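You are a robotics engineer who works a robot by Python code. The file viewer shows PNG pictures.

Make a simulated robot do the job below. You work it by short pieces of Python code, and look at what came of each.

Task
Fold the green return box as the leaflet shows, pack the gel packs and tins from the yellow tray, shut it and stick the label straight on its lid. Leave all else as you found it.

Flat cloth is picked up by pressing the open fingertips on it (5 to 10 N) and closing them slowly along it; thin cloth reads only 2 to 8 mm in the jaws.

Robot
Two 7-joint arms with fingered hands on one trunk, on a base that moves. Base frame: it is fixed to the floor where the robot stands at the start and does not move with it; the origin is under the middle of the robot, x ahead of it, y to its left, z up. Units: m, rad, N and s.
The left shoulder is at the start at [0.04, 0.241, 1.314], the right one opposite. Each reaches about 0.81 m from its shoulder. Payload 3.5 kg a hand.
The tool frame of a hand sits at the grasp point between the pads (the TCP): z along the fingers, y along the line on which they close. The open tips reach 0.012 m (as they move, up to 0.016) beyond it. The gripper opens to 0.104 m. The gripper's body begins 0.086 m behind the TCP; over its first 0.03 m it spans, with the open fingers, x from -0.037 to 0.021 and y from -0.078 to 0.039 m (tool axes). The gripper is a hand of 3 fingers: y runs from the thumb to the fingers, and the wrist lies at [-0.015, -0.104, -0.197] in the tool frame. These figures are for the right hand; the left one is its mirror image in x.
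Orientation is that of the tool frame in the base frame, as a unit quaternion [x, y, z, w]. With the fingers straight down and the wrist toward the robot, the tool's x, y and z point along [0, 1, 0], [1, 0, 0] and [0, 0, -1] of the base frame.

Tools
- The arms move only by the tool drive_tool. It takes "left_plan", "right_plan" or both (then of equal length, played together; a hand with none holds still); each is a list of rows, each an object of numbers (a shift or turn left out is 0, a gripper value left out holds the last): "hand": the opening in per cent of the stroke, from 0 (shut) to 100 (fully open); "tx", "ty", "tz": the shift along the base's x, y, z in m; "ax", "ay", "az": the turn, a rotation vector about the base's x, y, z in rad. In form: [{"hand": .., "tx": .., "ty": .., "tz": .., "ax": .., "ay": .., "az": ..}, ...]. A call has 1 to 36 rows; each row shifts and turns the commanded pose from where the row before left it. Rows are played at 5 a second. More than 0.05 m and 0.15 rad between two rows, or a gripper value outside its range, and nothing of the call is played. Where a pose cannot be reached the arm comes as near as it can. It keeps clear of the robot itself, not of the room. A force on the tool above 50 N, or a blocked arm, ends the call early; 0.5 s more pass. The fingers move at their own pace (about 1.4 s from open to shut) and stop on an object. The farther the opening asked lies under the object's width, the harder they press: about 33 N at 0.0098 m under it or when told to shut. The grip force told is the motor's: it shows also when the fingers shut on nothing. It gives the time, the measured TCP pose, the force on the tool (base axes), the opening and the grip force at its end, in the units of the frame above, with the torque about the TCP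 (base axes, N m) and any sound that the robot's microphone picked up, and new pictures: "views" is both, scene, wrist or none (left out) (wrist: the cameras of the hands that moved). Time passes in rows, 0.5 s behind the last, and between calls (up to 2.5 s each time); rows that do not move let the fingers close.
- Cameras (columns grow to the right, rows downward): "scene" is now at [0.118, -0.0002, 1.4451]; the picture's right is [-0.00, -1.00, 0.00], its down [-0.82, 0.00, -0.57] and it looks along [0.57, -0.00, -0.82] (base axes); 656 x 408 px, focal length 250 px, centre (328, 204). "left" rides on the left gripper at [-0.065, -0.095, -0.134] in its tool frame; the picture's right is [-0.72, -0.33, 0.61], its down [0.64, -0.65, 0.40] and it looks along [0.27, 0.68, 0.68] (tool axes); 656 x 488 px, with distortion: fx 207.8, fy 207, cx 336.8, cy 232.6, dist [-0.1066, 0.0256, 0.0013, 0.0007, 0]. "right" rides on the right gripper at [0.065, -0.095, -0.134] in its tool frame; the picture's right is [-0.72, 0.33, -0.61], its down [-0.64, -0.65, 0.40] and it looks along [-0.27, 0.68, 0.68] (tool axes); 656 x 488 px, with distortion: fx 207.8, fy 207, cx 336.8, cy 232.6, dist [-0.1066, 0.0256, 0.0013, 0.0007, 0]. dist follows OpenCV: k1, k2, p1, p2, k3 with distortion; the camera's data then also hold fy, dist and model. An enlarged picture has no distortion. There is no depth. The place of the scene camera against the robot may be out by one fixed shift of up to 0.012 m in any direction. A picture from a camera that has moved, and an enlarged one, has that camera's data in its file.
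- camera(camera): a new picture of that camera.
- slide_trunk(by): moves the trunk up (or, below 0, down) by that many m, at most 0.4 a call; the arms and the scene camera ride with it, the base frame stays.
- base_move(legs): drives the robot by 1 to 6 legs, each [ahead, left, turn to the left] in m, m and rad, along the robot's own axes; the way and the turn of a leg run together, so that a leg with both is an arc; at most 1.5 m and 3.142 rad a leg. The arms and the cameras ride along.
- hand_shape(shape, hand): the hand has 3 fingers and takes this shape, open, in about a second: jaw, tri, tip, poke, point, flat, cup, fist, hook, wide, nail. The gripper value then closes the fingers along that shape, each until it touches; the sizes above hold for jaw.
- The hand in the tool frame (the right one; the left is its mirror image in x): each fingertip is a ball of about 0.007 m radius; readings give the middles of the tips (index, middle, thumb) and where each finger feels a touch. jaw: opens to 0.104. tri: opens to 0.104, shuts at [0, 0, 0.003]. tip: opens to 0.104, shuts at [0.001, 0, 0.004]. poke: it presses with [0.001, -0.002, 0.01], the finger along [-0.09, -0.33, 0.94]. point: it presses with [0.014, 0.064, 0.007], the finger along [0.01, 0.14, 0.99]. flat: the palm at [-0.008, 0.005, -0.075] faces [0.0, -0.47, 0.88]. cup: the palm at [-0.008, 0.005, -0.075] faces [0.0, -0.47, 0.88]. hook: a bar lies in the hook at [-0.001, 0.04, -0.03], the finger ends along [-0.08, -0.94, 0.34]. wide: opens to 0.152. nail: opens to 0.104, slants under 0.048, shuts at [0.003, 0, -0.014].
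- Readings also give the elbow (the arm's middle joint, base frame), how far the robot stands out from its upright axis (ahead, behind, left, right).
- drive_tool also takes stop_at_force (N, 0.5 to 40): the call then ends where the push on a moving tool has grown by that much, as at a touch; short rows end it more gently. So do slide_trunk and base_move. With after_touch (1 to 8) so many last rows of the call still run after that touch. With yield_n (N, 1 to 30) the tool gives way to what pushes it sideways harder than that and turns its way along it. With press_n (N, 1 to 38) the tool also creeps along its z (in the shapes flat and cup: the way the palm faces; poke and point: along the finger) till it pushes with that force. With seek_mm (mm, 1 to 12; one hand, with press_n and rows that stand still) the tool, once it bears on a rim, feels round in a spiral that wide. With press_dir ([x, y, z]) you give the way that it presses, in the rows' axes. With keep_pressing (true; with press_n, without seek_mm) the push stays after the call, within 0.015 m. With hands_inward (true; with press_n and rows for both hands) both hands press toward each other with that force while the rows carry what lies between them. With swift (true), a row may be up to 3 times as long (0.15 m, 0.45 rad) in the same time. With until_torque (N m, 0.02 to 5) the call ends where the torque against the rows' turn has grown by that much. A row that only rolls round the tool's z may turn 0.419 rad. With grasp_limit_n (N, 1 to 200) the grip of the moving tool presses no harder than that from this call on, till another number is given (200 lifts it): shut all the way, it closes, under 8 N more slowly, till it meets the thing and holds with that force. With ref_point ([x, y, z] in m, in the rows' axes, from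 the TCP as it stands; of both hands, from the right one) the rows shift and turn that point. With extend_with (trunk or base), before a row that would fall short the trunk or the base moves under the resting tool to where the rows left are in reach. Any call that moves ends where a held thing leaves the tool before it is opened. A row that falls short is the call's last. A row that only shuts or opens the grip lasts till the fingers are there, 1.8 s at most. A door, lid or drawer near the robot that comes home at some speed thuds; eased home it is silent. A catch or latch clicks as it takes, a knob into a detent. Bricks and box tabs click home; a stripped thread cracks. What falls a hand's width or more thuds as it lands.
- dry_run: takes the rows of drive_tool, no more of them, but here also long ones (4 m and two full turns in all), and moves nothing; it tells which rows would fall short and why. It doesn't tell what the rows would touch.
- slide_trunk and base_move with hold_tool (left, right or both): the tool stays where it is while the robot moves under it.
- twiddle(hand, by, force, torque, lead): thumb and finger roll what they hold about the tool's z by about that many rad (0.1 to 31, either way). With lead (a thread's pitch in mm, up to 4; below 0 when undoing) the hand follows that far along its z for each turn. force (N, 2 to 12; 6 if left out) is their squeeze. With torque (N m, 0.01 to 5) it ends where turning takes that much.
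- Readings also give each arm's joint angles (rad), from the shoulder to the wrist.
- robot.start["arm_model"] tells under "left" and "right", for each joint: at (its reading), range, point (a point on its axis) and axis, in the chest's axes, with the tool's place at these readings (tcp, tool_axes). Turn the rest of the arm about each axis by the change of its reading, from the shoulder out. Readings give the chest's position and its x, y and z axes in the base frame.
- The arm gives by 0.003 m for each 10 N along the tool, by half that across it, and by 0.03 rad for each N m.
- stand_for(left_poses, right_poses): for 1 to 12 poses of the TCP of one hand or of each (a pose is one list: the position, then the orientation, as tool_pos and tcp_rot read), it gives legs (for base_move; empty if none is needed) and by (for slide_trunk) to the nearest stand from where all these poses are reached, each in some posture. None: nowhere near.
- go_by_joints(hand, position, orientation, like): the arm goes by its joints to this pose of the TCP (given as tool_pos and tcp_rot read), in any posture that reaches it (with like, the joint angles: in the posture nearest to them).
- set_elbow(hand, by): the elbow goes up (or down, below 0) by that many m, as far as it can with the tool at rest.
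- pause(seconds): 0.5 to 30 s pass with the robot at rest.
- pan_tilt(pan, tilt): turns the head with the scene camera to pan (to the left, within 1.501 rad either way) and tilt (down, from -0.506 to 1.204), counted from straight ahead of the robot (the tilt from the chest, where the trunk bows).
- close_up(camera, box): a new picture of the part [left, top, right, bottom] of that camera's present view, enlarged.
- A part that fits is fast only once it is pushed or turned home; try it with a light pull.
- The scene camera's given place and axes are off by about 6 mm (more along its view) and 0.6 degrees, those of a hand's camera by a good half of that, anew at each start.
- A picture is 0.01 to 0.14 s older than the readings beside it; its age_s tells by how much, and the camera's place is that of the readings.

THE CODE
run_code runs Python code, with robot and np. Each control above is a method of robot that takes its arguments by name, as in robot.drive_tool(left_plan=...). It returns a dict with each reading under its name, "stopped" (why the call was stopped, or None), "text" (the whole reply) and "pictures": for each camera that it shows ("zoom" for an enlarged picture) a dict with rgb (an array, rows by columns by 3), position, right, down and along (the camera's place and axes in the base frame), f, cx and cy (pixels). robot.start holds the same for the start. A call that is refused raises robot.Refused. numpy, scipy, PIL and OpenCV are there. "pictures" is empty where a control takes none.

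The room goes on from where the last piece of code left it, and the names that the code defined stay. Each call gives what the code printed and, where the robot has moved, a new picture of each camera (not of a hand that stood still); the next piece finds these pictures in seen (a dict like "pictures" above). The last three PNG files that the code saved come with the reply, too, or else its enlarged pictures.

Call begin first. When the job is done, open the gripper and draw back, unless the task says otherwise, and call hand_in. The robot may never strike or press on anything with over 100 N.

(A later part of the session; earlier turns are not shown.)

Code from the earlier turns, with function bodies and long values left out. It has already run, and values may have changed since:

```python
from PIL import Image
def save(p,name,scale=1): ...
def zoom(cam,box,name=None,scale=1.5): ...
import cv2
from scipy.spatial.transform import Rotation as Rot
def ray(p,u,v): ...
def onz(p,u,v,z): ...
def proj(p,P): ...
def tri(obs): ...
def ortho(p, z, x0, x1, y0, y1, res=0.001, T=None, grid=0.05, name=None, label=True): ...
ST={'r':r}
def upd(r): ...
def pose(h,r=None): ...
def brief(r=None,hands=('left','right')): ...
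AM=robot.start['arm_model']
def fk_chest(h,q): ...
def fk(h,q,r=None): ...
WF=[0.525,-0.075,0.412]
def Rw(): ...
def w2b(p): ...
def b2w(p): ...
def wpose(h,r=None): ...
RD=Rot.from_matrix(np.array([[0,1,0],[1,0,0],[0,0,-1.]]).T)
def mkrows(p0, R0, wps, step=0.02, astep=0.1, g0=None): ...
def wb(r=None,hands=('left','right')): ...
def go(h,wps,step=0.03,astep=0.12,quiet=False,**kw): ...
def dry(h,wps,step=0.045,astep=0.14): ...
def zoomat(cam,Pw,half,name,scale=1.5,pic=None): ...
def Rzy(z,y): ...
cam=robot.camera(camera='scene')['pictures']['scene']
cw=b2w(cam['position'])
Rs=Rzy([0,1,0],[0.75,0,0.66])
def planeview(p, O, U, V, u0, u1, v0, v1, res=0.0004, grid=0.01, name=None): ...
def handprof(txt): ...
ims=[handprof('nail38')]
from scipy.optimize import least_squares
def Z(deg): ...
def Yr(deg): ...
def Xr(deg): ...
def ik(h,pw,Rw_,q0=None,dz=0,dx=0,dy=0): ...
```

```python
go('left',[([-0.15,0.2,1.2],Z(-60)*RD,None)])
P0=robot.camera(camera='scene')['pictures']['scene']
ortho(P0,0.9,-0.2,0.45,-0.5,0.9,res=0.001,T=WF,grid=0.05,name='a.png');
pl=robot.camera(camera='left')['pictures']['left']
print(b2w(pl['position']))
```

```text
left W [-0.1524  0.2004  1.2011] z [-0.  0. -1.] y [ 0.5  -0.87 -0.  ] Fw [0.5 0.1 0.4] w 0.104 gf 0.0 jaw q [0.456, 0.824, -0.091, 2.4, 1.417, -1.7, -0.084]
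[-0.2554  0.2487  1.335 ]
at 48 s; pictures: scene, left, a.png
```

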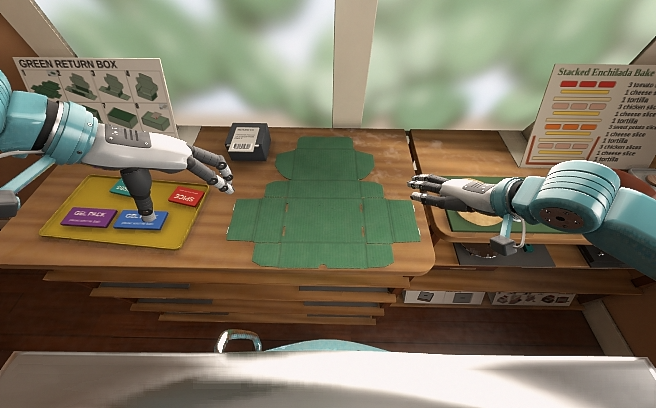

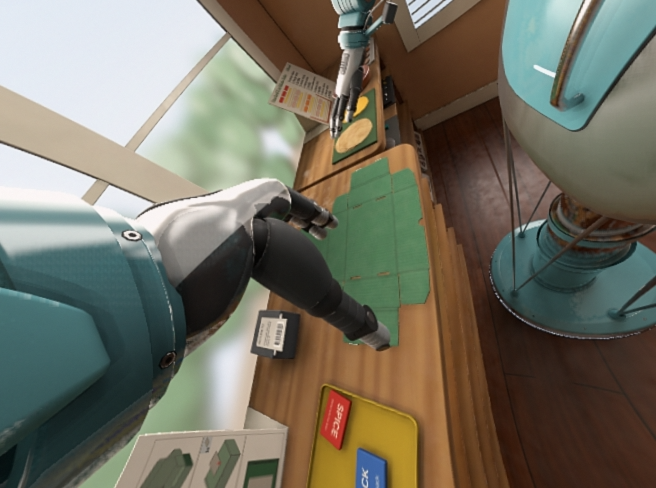

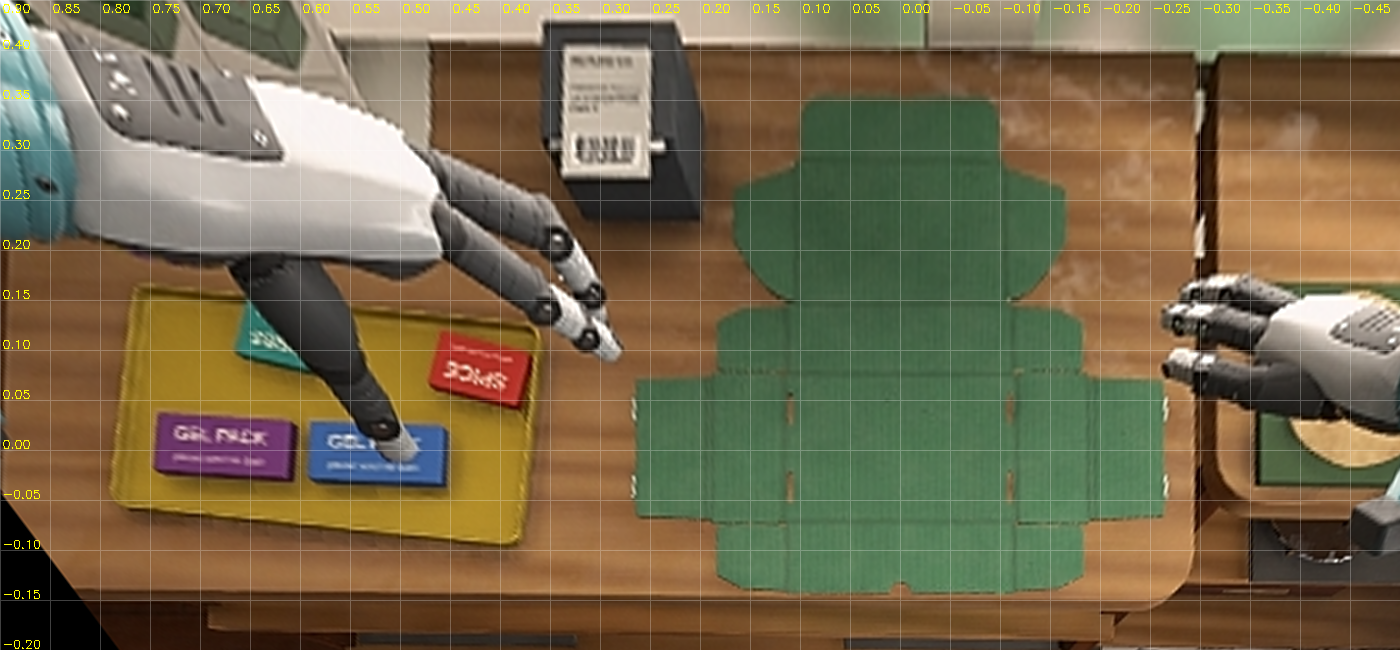

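```python
def tips(h,r=None):
    r=r or ST['r'];p,R=wpose(h,r);return p+R.apply(np.array(r[h+'_fingertips']))
def touch(h,d,f=3,n=None,**kw):
    p,R=wpose(h);d=np.array(d,float)
    n=n or int(np.ceil(np.linalg.norm(d)/0.002))
    r=upd(robot.drive_tool(**{h+'_plan':mkrows(p,R,[(p+d,None,None,min(n,36))])},stop_at_force=f,**kw))
    wb(r,(h,));print(' tips',tips(h).round(4).tolist());return r
RL=Z(-80)*RD
go('left',[([-0.1,0.29,1.0],RL,None),([-0.1,0.29,0.93],RL,None)])
touch('left',[0,0,-0.035])
go('left',[([-0.1,0.29,0.96],RL,None),([0,0.03,0.96],RL,None),([0,0.03,0.93],RL,None)],quiet=True)
touch('left',[0,0,-0.035])
```

```text
left W [-0.0997  0.2892  0.9271] z [-0.   -0.01 -1.  ] y [ 0.18 -0.98  0.  ] Fw [ 0.2 -0.3 -0.4] w 0.104 gf 0.1 jaw q [0.197, 0.696, -0.241, 1.501, 1.346, -1.356, -1.344]
STOPPED: stopped in row 11 (left hand): the force on the tool changed by as much as was asked; the commanded pose now lies on the row's line, as far along as the tool got
left W [-0.0974  0.289   0.9121] z [-0. -0. -1.] y [ 0.18 -0.98  0.  ] Fw [-0.2  1.   1.1] w 0.104 gf 0.1 jaw q [0.202, 0.672, -0.255, 1.445, 1.335, -1.332, -1.388]
  > left_touch: [-, [0.01, 0.0622, 0.011], -]
  > stopped in row 11 (left hand): the force on the tool changed by as much as was asked; the commanded pose now lies on the row's line, as far along as the tool got
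 tips [[-0.0926, 0.2307, 0.9092], [-0.0759, 0.2333, 0.9075], [-0.1078, 0.3466, 0.9097]]
STOPPED: stopped in row 10 (left hand): the force on the tool changed by as much as was asked; the commanded pose now lies on the row's line, as far along as the tool got
left W [-0.0016  0.0301  0.9145] z [-0. -0. -1.] y [ 0.17 -0.99  0.  ] Fw [-0.2 -0.2  0.9] w 0.104 gf 0.0 jaw q [0.616, 0.127, -0.616, 1.087, 0.981, -1.176, -1.07]
  > left_touch: [-, [0.0088, 0.0621, 0.0115], -]
  > stopped in row 10 (left hand): the force on the tool changed by as much as was asked; the commanded pose now lies on the row's line, as far along as the tool got
 tips [[0.0027, -0.0282, 0.9116], [0.0194, -0.0259, 0.91], [-0.0113, 0.0878, 0.9121]]
at 59 s; pictures: scene, left
```

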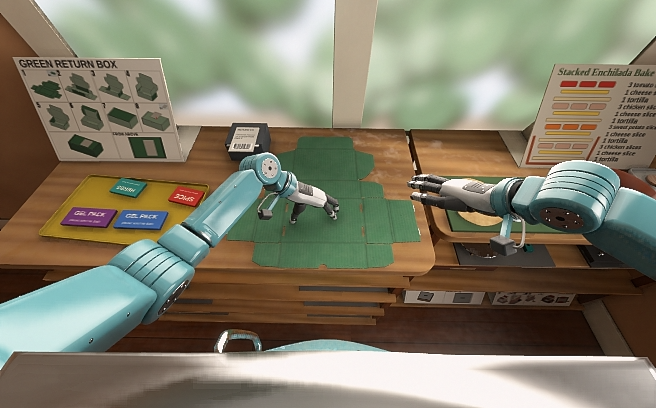

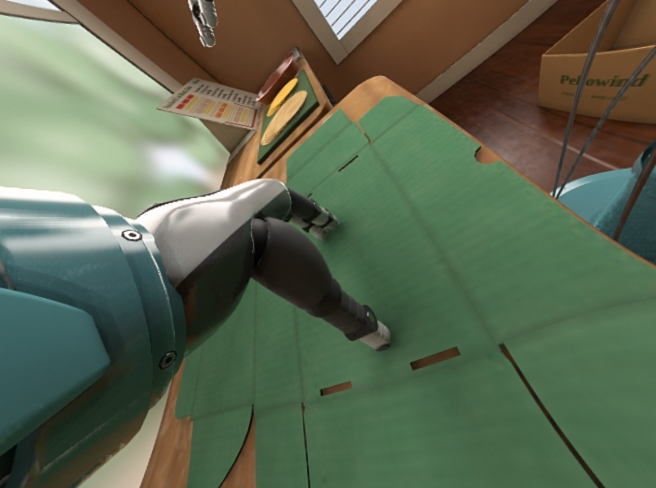

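```python
ZT=0.9005;ZC=0.903
p,R=wpose('left')
RL2=Xr(-1.0)*R
r=go('left',[(None,RL2,None,1),(None,None,None,4)],press_n=8,keep_pressing=True)
print(tips('left'))
p,R=wpose('left')
r=go('left',[(p+[-0.04,0,0],None,None,10),(None,None,None,2)],press_n=8,keep_pressing=True)
print(tips('left'))
def topview(name='a.png',z=ZC,box=(-0.22,0.38,-0.32,0.32),res=0.0006):
    p=robot.camera(camera='scene')['pictures']['scene']
    uv=proj(p,w2b([[x,y,z] for x in box[:2] for y in box[2:]]))
    l,t=np.maximum(uv.min(0),0);r_,b=np.minimum(uv.max(0),[656,408])
    z0=zoom('scene',[l,t,r_,b])
    return ortho(z0,z,*box,res=res,T=WF,grid=0.05,name=name)
topview();
```

```text
left W [-0.0005  0.0298  0.9123] z [ 0.   -0.03 -1.  ] y [ 0.17 -0.99  0.03] Fw [-2.1  2.7  7.2] w 0.1031 gf 0.1 jaw q [0.613, 0.126, -0.604, 1.07, 1.004, -1.162, -1.101]
  > left_mean force: [-1.93, 0.39, 6.55]
  > left_touch: [-, [0.0107, 0.061, 0.0112], [-0.0002, -0.0595, 0.0077]]
  > right_mean force: [0.06, -0.07, 0.07]
[[ 0.0036 -0.0286  0.911 ]
 [ 0.0204 -0.0262  0.9106]
 [-0.0107  0.0886  0.9091]]
left W [-0.0382  0.0296  0.9128] z [ 0.01 -0.03 -1.  ] y [ 0.17 -0.98  0.03] Fw [3.7 0.  8.9] w 0.093 gf 0.1 jaw q [0.489, 0.194, -0.621, 1.307, 0.955, -1.182, -0.99]
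  > left_mean force: [3.36, 1.73, 8.66]
  > left_touch: [-, [0.0094, 0.0607, 0.0125], [-0.006, -0.0615, 0.0081]]
  > right_mean force: [0.69, -0.43, -0.1]
[[-0.0339 -0.0288  0.9112]
 [-0.017  -0.0263  0.9109]
 [-0.0491  0.0853  0.9105]]
at 64 s; pictures: scene, left, a.png
```

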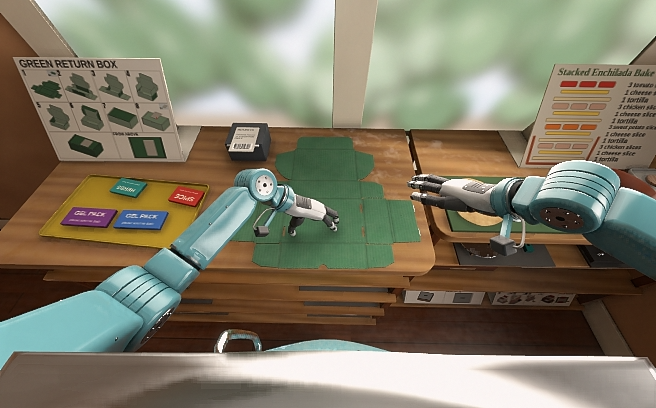

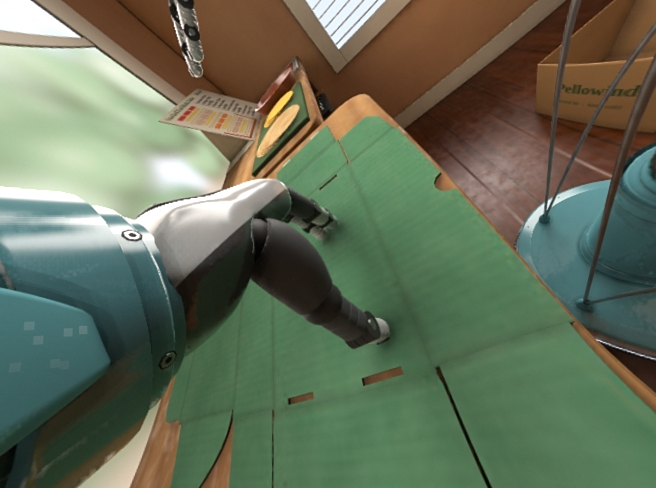

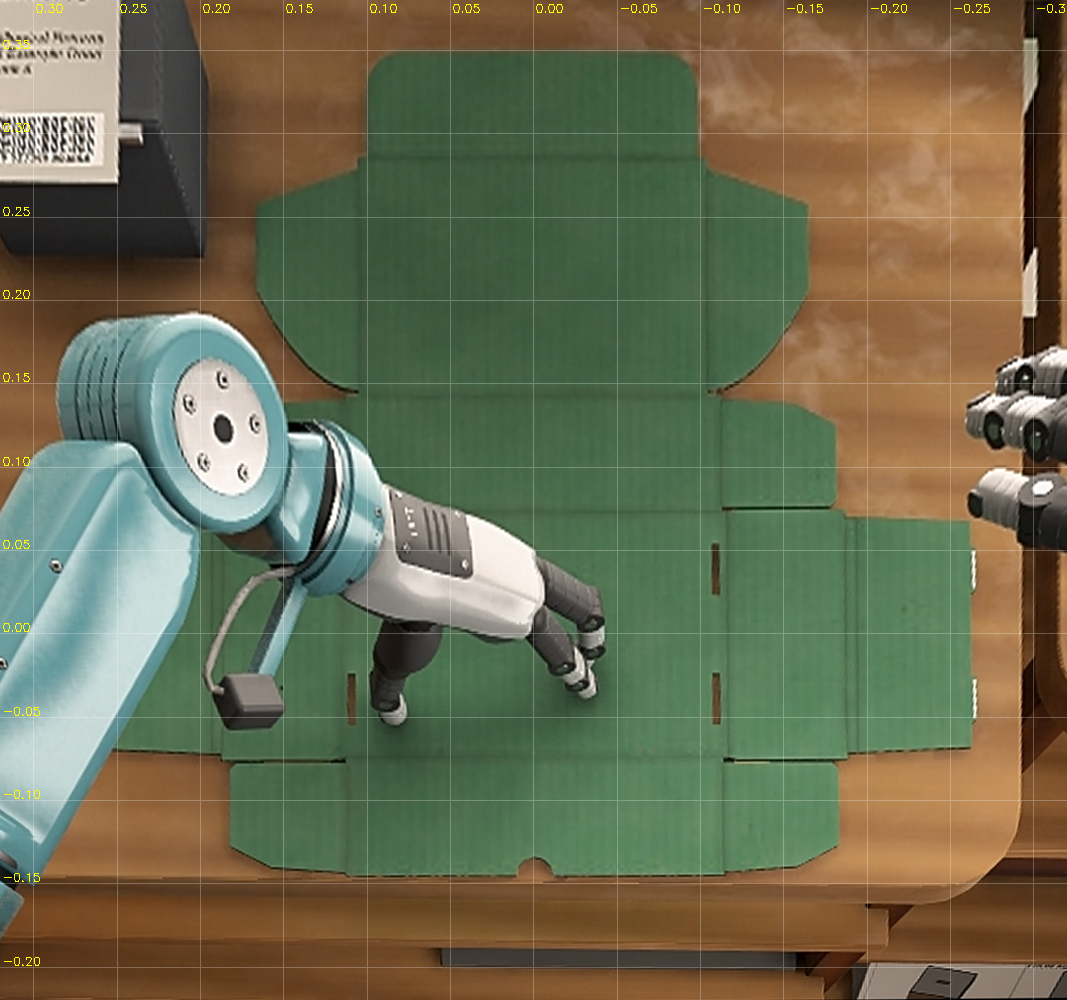

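```python
p,R=wpose('left')
go('left',[(p+[0,0,0.03],None,None)],quiet=True)
upd(robot.hand_shape(shape='poke',hand='left'))
upd(robot.slide_trunk(by=-0.05,hold_tool='both'));print(b2w(ST['r']['chest position']))
RP=Z(-65)*RD
go('left',[([0.0,0.04,0.925],RP,None)])
r=go('left',[(None,None,None,8)],press_n=7,keep_pressing=True,press_dir=[0,0,-1])
print(tips('left'))
upd(robot.hand_shape(shape='nail',hand='right'))
RN=Yr(8)*RD
print(RN.as_matrix())
go('right',[([0.12,-0.14,0.96],RN,38),(None,None,38,3)])
print(tips('right'))
```

```text
[-0.4557 -0.0173  1.337 ]
left W [-0.0004  0.0405  0.9265] z [-0.01  0.   -1.  ] y [ 0.42 -0.91 -0.01] Fw [ 0.5 -0.3  0. ] w 0.0001 gf 0.0 poke q [0.562, 0.225, -0.599, 1.475, 0.82, -1.253, -0.597]
left W [0.0003 0.0398 0.913 ] z [-0.  0. -1.] y [ 0.42 -0.91 -0.  ] Fw [0.1 0.3 8.4] w 0.0001 gf 0.1 poke q [0.552, 0.218, -0.604, 1.435, 0.822, -1.211, -0.63]
  > left_mean force: [0.42, 0.45, 3.1]
  > left_touch: [[-0.0049, 0.0017, 0.0101], -, -]
  > right_mean force: [0.07, -0.15, -0.11]
[[-0.0029  0.04    0.9106]
 [ 0.0068  0.0471  0.9607]
 [-0.0063  0.0409  0.955 ]]
[[ 0.      0.9903 -0.1392]
 [ 1.      0.      0.    ]
 [ 0.     -0.1392 -0.9903]]
right W [ 0.1211 -0.138   0.9609] z [-0.14 -0.   -0.99] y [ 0.99  0.   -0.14] Fw [-0.6 -0.1  0. ] w 0.0401 gf 0.0 nail q [0.915, 0.222, -0.831, 1.157, 0.426, -1.279, 0.644]
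  > left_mean force: [-1.92, 1.38, 7.0]
  > left_touch: [[-0.005, 0.0041, 0.0112], -, -]
  > right_mean force: [0.21, 0.02, -0.03]
[[ 0.1501 -0.1367  0.9709]
 [ 0.1239 -0.1476  1.0082]
 [ 0.0949 -0.1373  0.9806]]
at 77 s; pictures: scene, right, left
```

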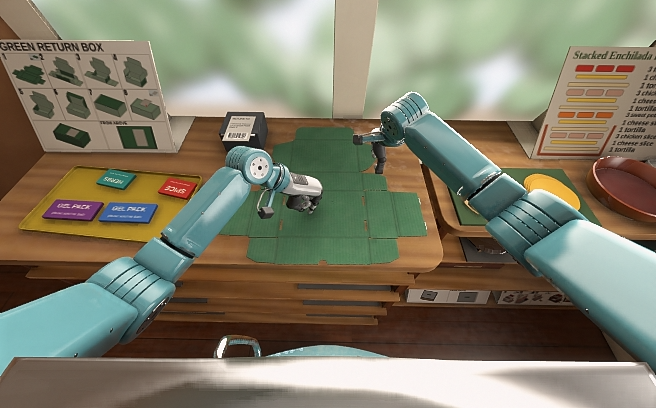

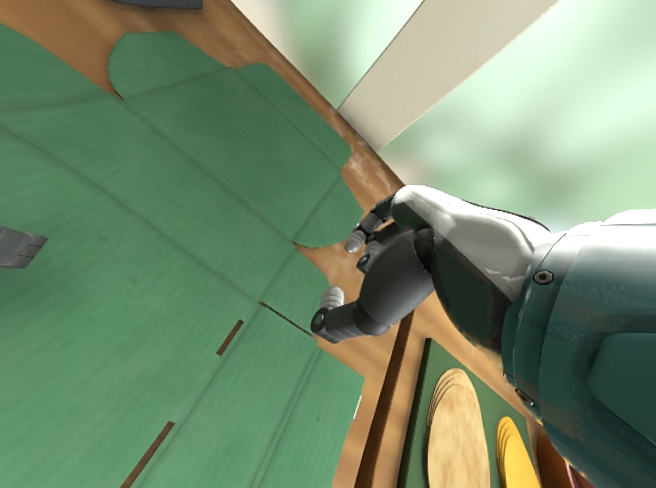

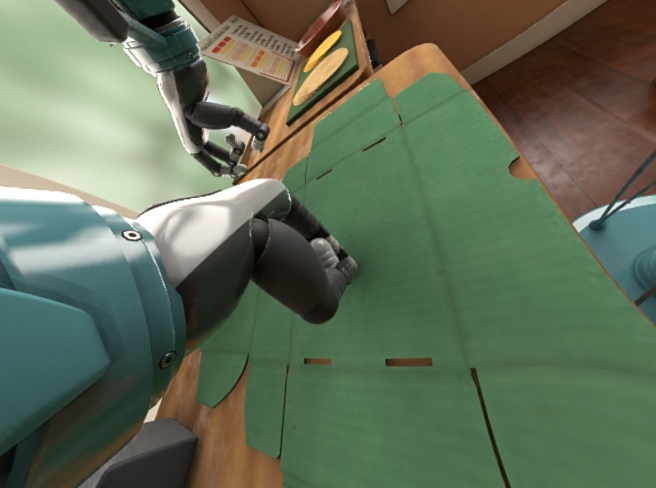

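```python
def tipgo(h,i,target,R=None,g=None,**kw):
    # move so that fingertip i lands on target (work frame)
    p,R0=wpose(h);R=R0 if R is None else R
    return go(h,[(np.array(target)-R.apply(np.array(ST['r'][h+'_fingertips'][i])),R,g)],**kw)
tipgo('right',0,[0.153,-0.147,0.92],RN,quiet=True)
touch('right',[0,0,-0.02],f=2,n=14)
zoomat('right',tips('right')[0]+[-0.01,0,0],45,'a.png');
```

```text
STOPPED: stopped in row 11 (right hand): the force on the tool changed by as much as was asked; the commanded pose now lies on the row's line, as far along as the tool got
right W [ 0.1242 -0.1502  0.8963] z [-0.14  0.   -0.99] y [ 0.99 -0.01 -0.14] Fw [ 0.6 -0.3  1.1] w 0.0401 gf 0.1 nail q [0.871, 0.176, -0.836, 0.948, 0.394, -1.08, 0.609]
  > left_touch: [[-0.0072, -0.0082, 0.0066], -, -]
  > right_touch: [[0.0052, 0.0293, -0.0074], -, -]
  > stopped in row 11 (right hand): the force on the tool changed by as much as was asked; the commanded pose now lies on the row's line, as far along as the tool got
 tips [[0.1525, -0.1481, 0.9069], [0.1269, -0.1598, 0.9436], [0.098, -0.1491, 0.916]]
at 81 s; pictures: scene, right, left, a.png
```

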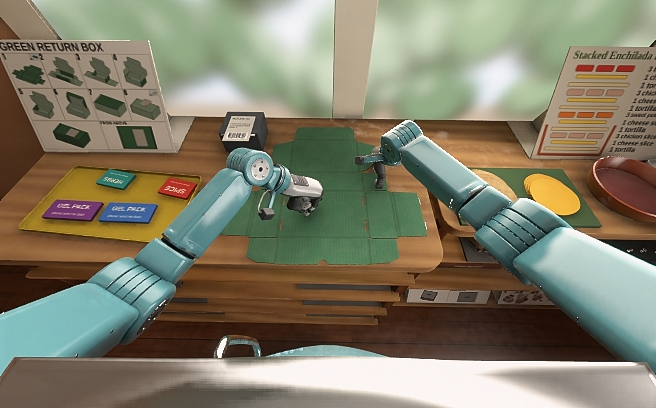

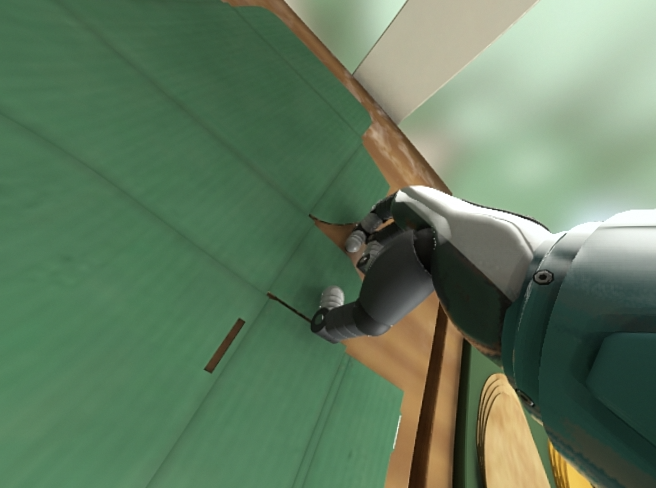

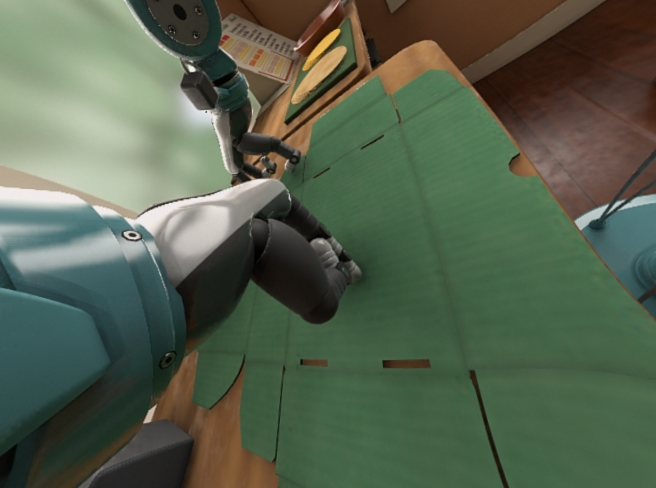

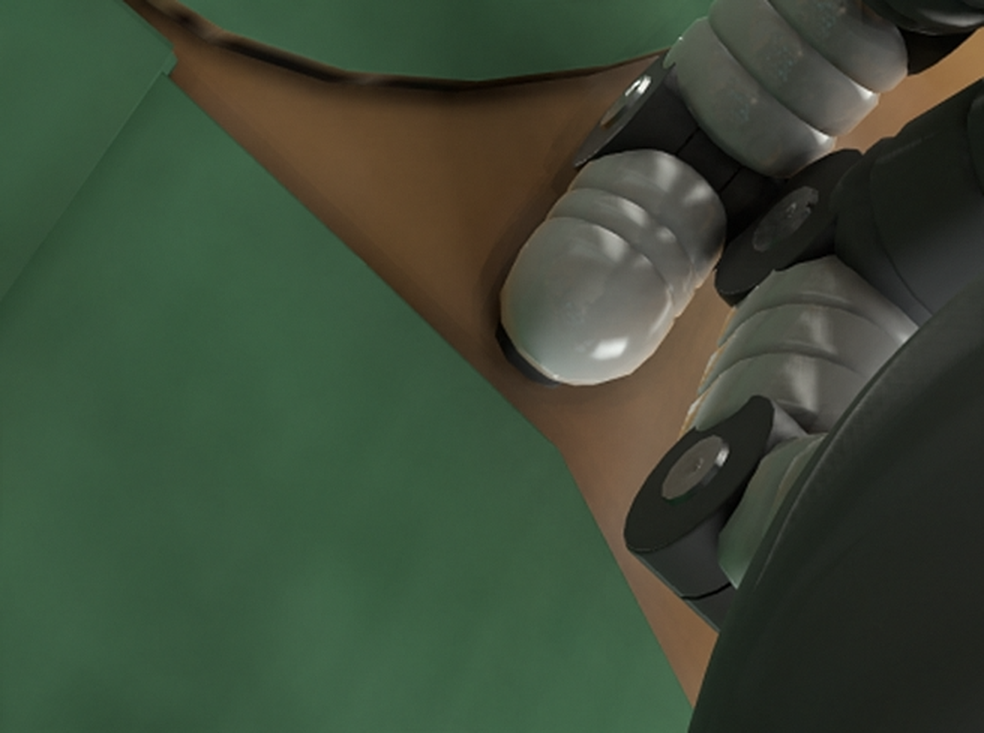

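```python
wb(hands=('left',));print(ST['r']['left_fingertips'])
p,R=wpose('right')
r=go('right',[(p+[-0.016,0,0],None,None,10),(None,None,None,2)],press_n=2,press_dir=[0,0,-1])
print(tips('right'))
zoomat('right',tips('right')[0]+[-0.01,0,0],60,'a.png');
```

```text
STOPPED: stopped in row 11 (right hand): the force on the tool changed by as much as was asked; the commanded pose now lies on the row's line, as far along as the tool got
left W [-0.0008  0.0412  0.9097] z [-0.  0. -1.] y [ 0.42 -0.91 -0.  ] Fw [ 0.7 -0.9  3.3] w 0.0001 gf 0.0 poke q [0.55, 0.216, -0.606, 1.428, 0.822, -1.206, -0.632]
  > left_touch: [[-0.0072, -0.0082, 0.0066], -, -]
  > right_touch: [[0.0052, 0.0293, -0.0074], -, -]
  > stopped in row 11 (right hand): the force on the tool changed by as much as was asked; the commanded pose now lies on the row's line, as far along as the tool got
[[-0.0039, -0.0089, -0.0004], [0.0089, -0.0041, -0.0477], [-0.0053, -0.0034, -0.0416]]
right W [ 0.1108 -0.1508  0.8987] z [-0.14 -0.   -0.99] y [ 0.99 -0.01 -0.14] Fw [ 3.6 -1.8  1.3] w 0.0404 gf 0.1 nail q [0.822, 0.218, -0.836, 1.068, 0.374, -1.129, 0.648]
  > left_mean force: [-2.02, 0.43, 7.51]
  > left_touch: [[-0.0082, -0.0107, 0.006], -, -]
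  > right_mean force: [3.9, 0.2, 2.06]
  > right_touch: [[0.0011, 0.0229, -0.0069], -, -]
[[ 0.1389 -0.1497  0.9088]
 [ 0.1134 -0.1603  0.946 ]
 [ 0.0845 -0.1496  0.9184]]
at 84 s; pictures: scene, right, a.png
```

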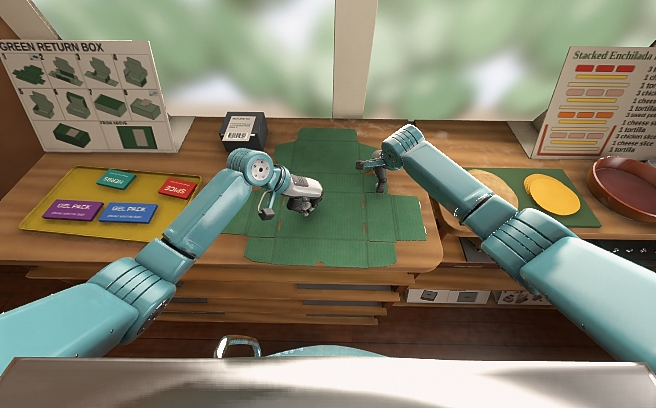

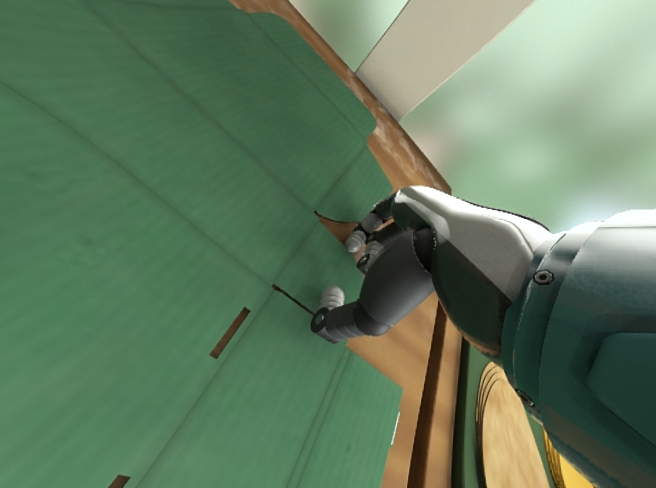

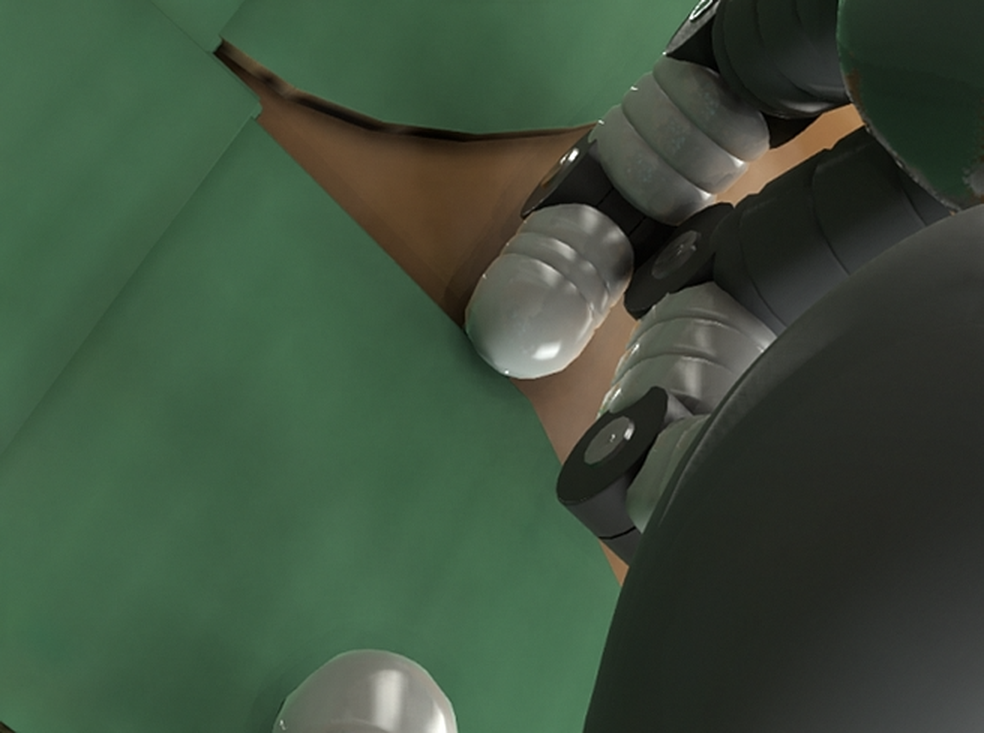

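```python
p,R=wpose('right')
r=go('right',[(p+[-0.003,0,0.012],None,None,6),(None,None,None,2)])
print(tips('right'))
zoomat('right',tips('right')[0]+[-0.01,0,0],60,'a.png');
```

```text
right W [ 0.1048 -0.1495  0.9078] z [-0.14  0.   -0.99] y [ 0.99 -0.01 -0.14] Fw [ 0.1  0.3 -0.1] w 0.0402 gf 0.1 nail q [0.813, 0.239, -0.831, 1.14, 0.375, -1.178, 0.66]
  > left_mean force: [-3.0, 1.17, 7.35]
  > left_touch: [[-0.006, -0.0052, 0.0077], -, -]
  > right_mean force: [-0.25, 0.09, -0.02]
[[ 0.1323 -0.1476  0.9178]
 [ 0.1075 -0.159   0.9551]
 [ 0.0786 -0.1483  0.9275]]
at 86 s; pictures: scene, right, a.png
```

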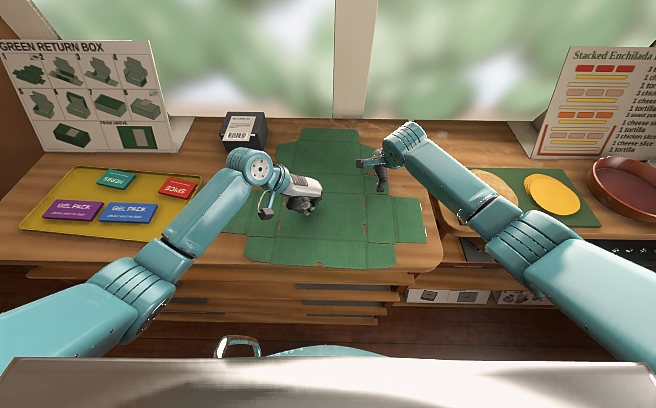

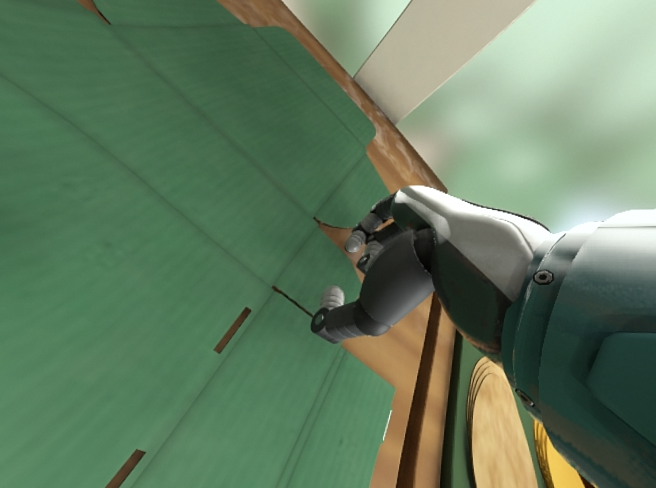

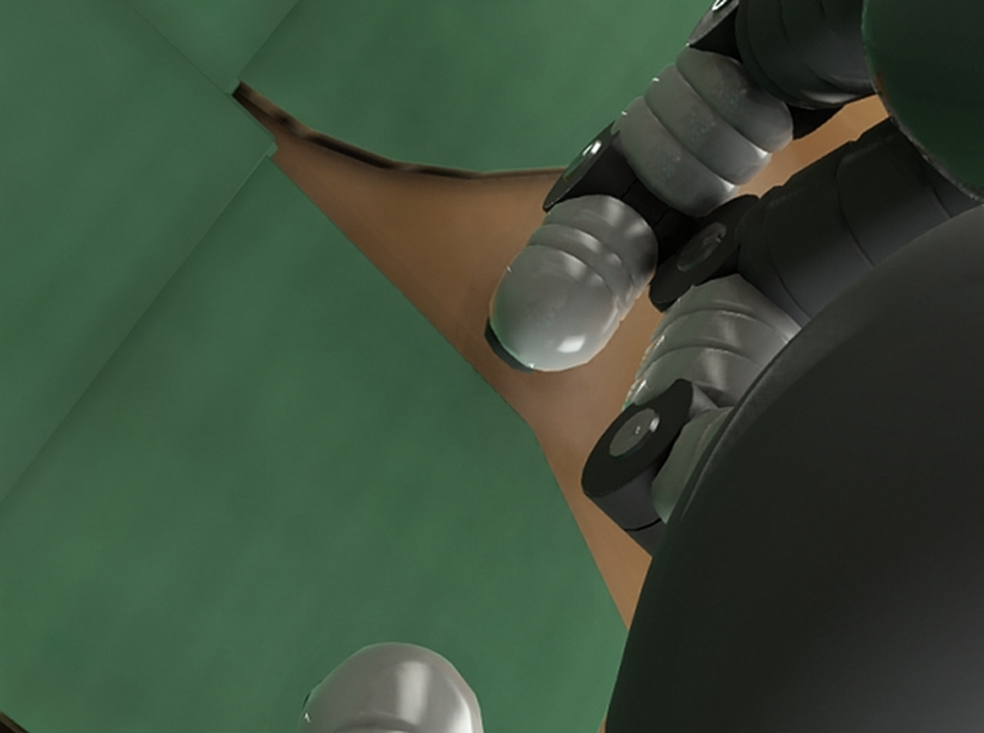

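```python
p,R=wpose('right');go('right',[(p+[0,0,0.03],None,None)],quiet=True)
p,R=wpose('left');go('left',[(p+[0,0,0.03],None,None)],quiet=True)
print(ST['r']['left_fingertips'])
def align(v_tool,v_world,R):
    a=R.apply(v_tool);a/=np.linalg.norm(a);b=np.array(v_world,float);b/=np.linalg.norm(b)
    ax=np.cross(a,b);n=np.linalg.norm(ax)
    return R if n<1e-9 else Rot.from_rotvec(ax/n*np.arctan2(n,a@b))*R
RPL=align([0.09,-0.33,0.94],[0,0,-1],Z(-65)*RD)
tipgo('left',0,[0.02,-0.03,0.92],RPL)
r=go('left',[(None,None,None,10)],press_n=8,keep_pressing=True,press_dir=[0,0,-1])
print(tips('left'),ST['r']['left_fingertips'])
topview();
```

```text
[[-0.0018, 0.0002, 0.0025], [0.0089, -0.0041, -0.0477], [-0.0053, -0.0034, -0.0416]]
left W [ 0.021  -0.0258  0.9225] z [ 0.05 -0.33 -0.94] y [ 0.42 -0.85  0.32] Fw [-0.4 -0.6 -0.4] w 0.0001 gf 0.1 poke q [0.56, 0.173, -0.62, 1.271, 1.161, -0.913, -0.833]
left W [ 0.0205 -0.0269  0.9099] z [ 0.06 -0.34 -0.94] y [ 0.42 -0.85  0.33] Fw [-2.   1.3  7.8] w 0.0001 gf 0.1 poke q [0.555, 0.159, -0.616, 1.222, 1.185, -0.89, -0.89]
  > left_mean force: [-1.01, 0.15, 5.08]
  > left_touch: [[-0.0005, 0.0008, 0.0088], -, -]
  > right_mean force: [-0.16, 0.14, -0.01]
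[[ 0.0181 -0.0273  0.9073]
 [ 0.024  -0.0036  0.9525]
 [ 0.0118 -0.0121  0.9483]] [[-0.0021, -0.0016, 0.0024], [0.0089, -0.0041, -0.0477], [-0.0053, -0.0034, -0.0416]]
at 91 s; pictures: scene, right, left, a.png
```

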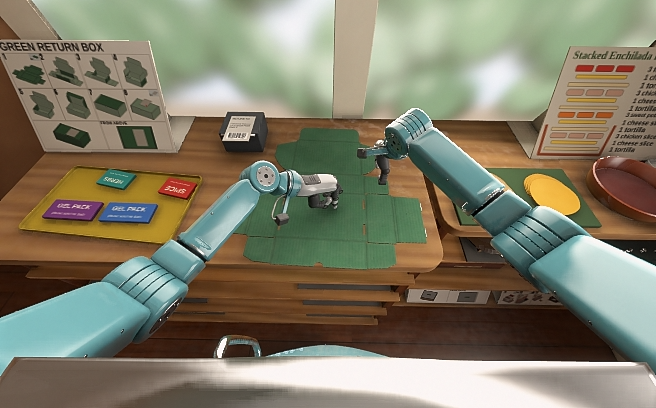

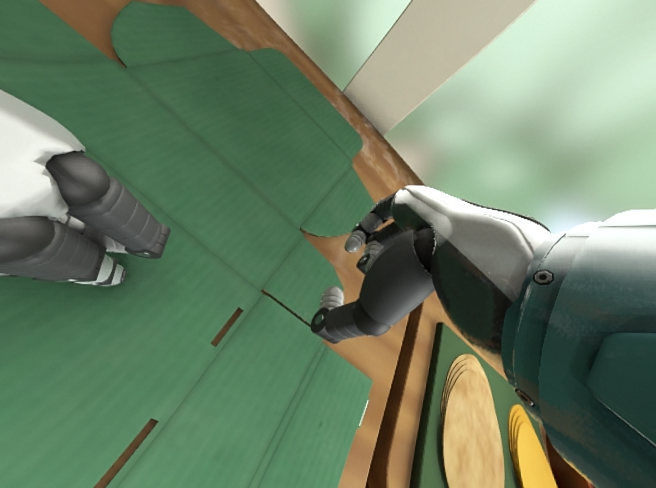

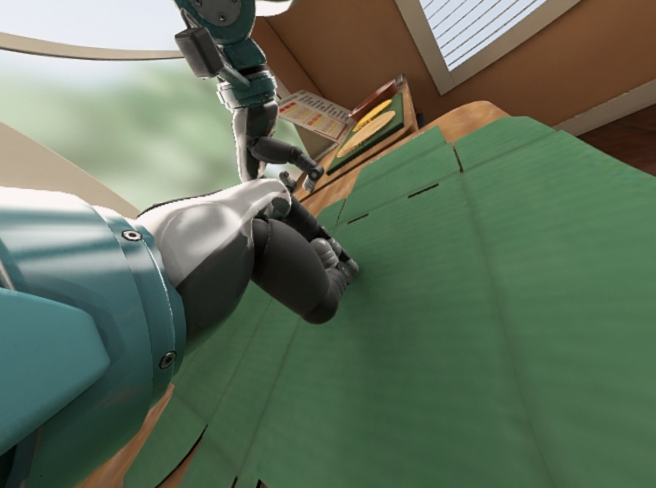

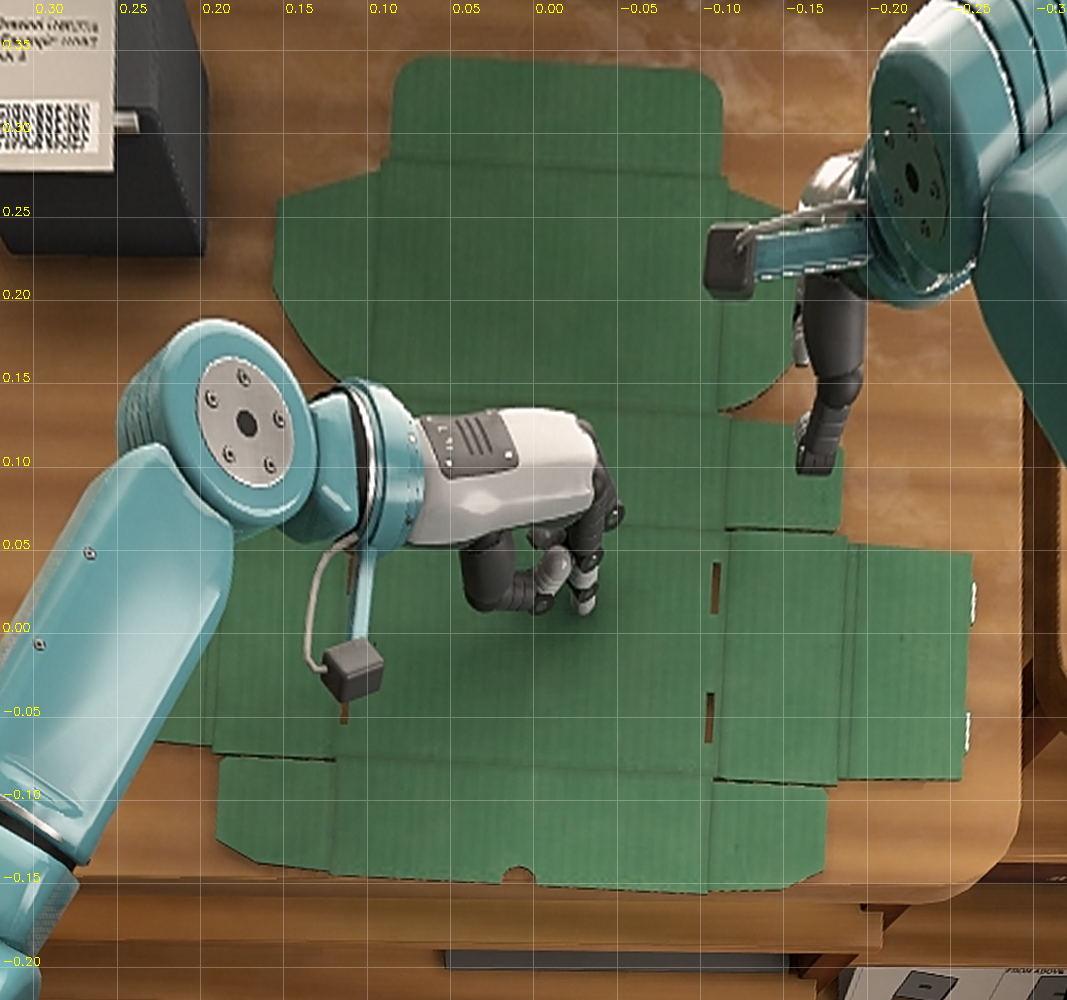

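```python
RN=Z(-8)*Yr(2)*RD
tipgo('right',0,[0.139,-0.143,0.916],RN,quiet=True)
touch('right',[0,0,-0.016],f=3,n=14)
p,R=wpose('right')
r=go('right',[(p+[-0.011,0.001,-0.0008],None,None,8),(None,None,None,2)])
print(tips('right'))
zoomat('right',tips('right')[0]+[-0.01,0,0],50,'a.png');
```

```text
STOPPED: stopped in row 13 (right hand): the force on the tool changed by as much as was asked; the commanded pose now lies on the row's line, as far along as the tool got
right W [ 0.1143 -0.1401  0.8947] z [-0.04  0.   -1.  ] y [ 0.99 -0.13 -0.04] Fw [0.4 0.1 2.2] w 0.0402 gf 0.0 nail q [0.775, 0.187, -0.836, 1.108, 0.182, -1.124, 0.852]
  > left_touch: [[-0.0009, 0.0036, 0.0106], -, -]
  > right_touch: [-, -, [-0.002, -0.0221, -0.0068]]
  > stopped in row 13 (right hand): the force on the tool changed by as much as was asked; the commanded pose now lies on the row's line, as far along as the tool got
 tips [[0.1407, -0.1415, 0.9073], [0.1112, -0.1492, 0.9421], [0.0866, -0.1354, 0.9118]]
right W [ 0.105  -0.1396  0.8952] z [-0.04  0.   -1.  ] y [ 0.99 -0.13 -0.04] Fw [1.7 0.4 2.8] w 0.0405 gf 0.1 nail q [0.745, 0.202, -0.838, 1.171, 0.168, -1.15, 0.871]
  > left_mean force: [1.26, -1.86, 7.29]
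  > left_touch: [[-0.0034, -0.0077, 0.0073], -, -]
  > right_mean force: [2.07, 1.19, 3.0]
  > right_touch: [[0.0013, 0.0232, -0.0078], -, [-0.0019, -0.0228, -0.0067]]
[[ 0.1324 -0.1422  0.9071]
 [ 0.1017 -0.1489  0.9425]
 [ 0.0779 -0.1343  0.9114]]
at 98 s; pictures: scene, right, a.png
```

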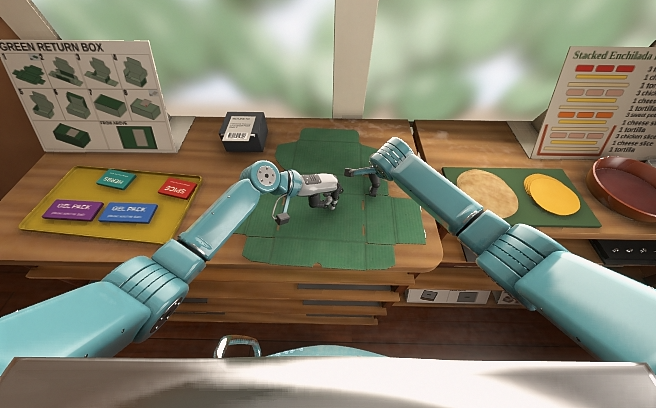

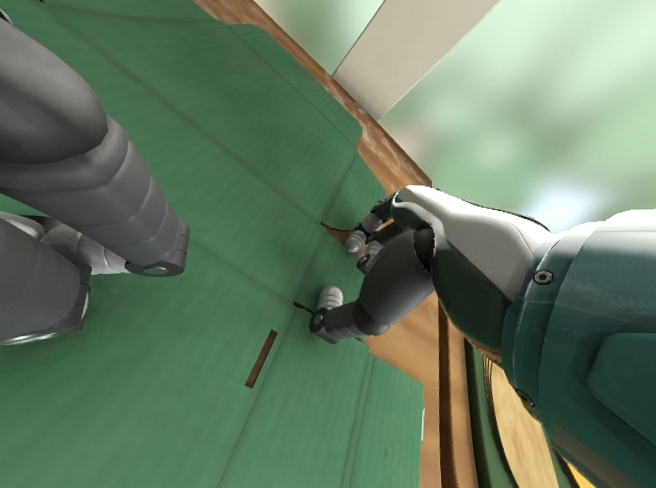

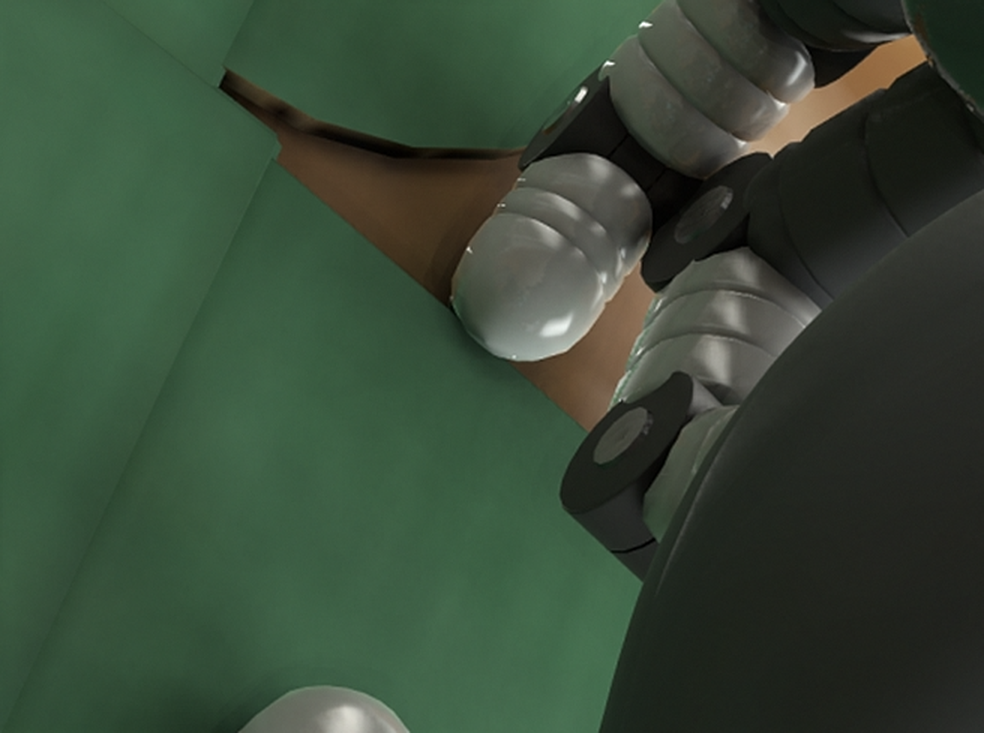

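```python
def pivot(h,pt,Rd,shift=(0,0,0)):
    p,R=wpose(h);return (np.array(pt)+Rd.apply(p-np.array(pt))+np.array(shift),Rd*R,None)
t=tips('right')[0]+[-0.004,0,-0.006]
r=go('right',[pivot('right',t,Z(-8)*Yr(4)*Z(8),[0.001,0,-0.0015])+(3,),(None,None,None,2)])
print(tips('right'))
p,R=wpose('right')
r=go('right',[(p+[-0.004,0.0005,-0.001],None,None,3),(None,None,None,2)])
print(tips('right'))
zoomat('right',tips('right')[0]+[-0.01,0,0],50,'a.png');
p,R=wpose('right')
r=go('right',[(p+[-0.003,0.0005,0.0],None,None,1),(p+[-0.009,0.001,0.008],None,None,6),(None,None,None,2)])
print(tips('right'))
zoomat('right',tips('right')[0]+[-0.01,0,0],50,'b.png');
```

```text
right W [ 0.1052 -0.139   0.8964] z [-0.1   0.02 -1.  ] y [ 0.99 -0.13 -0.1 ] Fw [4.8 0.9 4.7] w 0.0401 gf 0.0 nail q [0.778, 0.183, -0.82, 1.114, 0.23, -1.176, 0.824]
  > left_mean force: [-1.91, 0.06, 8.91]
  > left_touch: [[-0.0031, -0.0064, 0.0072], -, -]
  > right_mean force: [3.1, 2.53, 3.54]
  > right_touch: [[0.0014, 0.0225, -0.008], -, -]
[[ 0.1333 -0.1422  0.908 ]
 [ 0.1048 -0.1487  0.9437]
 [ 0.0789 -0.135   0.9143]]
right W [ 0.1027 -0.138   0.8949] z [-0.09  0.02 -1.  ] y [ 0.99 -0.14 -0.1 ] Fw [6.  0.3 5.8] w 0.0411 gf 0.1 nail q [0.77, 0.187, -0.82, 1.131, 0.222, -1.18, 0.833]
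  > left_mean force: [-1.7, -0.57, 8.56]
  > left_touch: [[-0.003, -0.0072, 0.0066], -, -]
  > right_mean force: [6.04, 1.96, 6.3]
  > right_touch: [[0.0021, 0.0229, -0.0087], -, -]
[[ 0.1308 -0.1413  0.9067]
 [ 0.1021 -0.1478  0.9422]
 [ 0.0764 -0.134   0.9127]]
right W [ 0.0911 -0.1389  0.9004] z [-0.1   0.01 -0.99] y [ 0.99 -0.14 -0.11] Fw [ 1.4 -0.9  0.6] w 0.0392 gf 0.1 nail q [0.745, 0.211, -0.819, 1.211, 0.223, -1.236, 0.841]
  > left_mean force: [-2.38, 0.19, 7.26]
  > left_touch: [[-0.0014, 0.0001, 0.0092], -, -]
  > right_mean force: [2.88, -0.06, -0.44]
  > right_touch: [[-0.0023, 0.022, -0.0066], -, -]
[[ 0.1184 -0.1413  0.9117]
 [ 0.0909 -0.1486  0.9477]
 [ 0.0649 -0.1349  0.9185]]
at 103 s; pictures: scene, right, a.png, b.png
```

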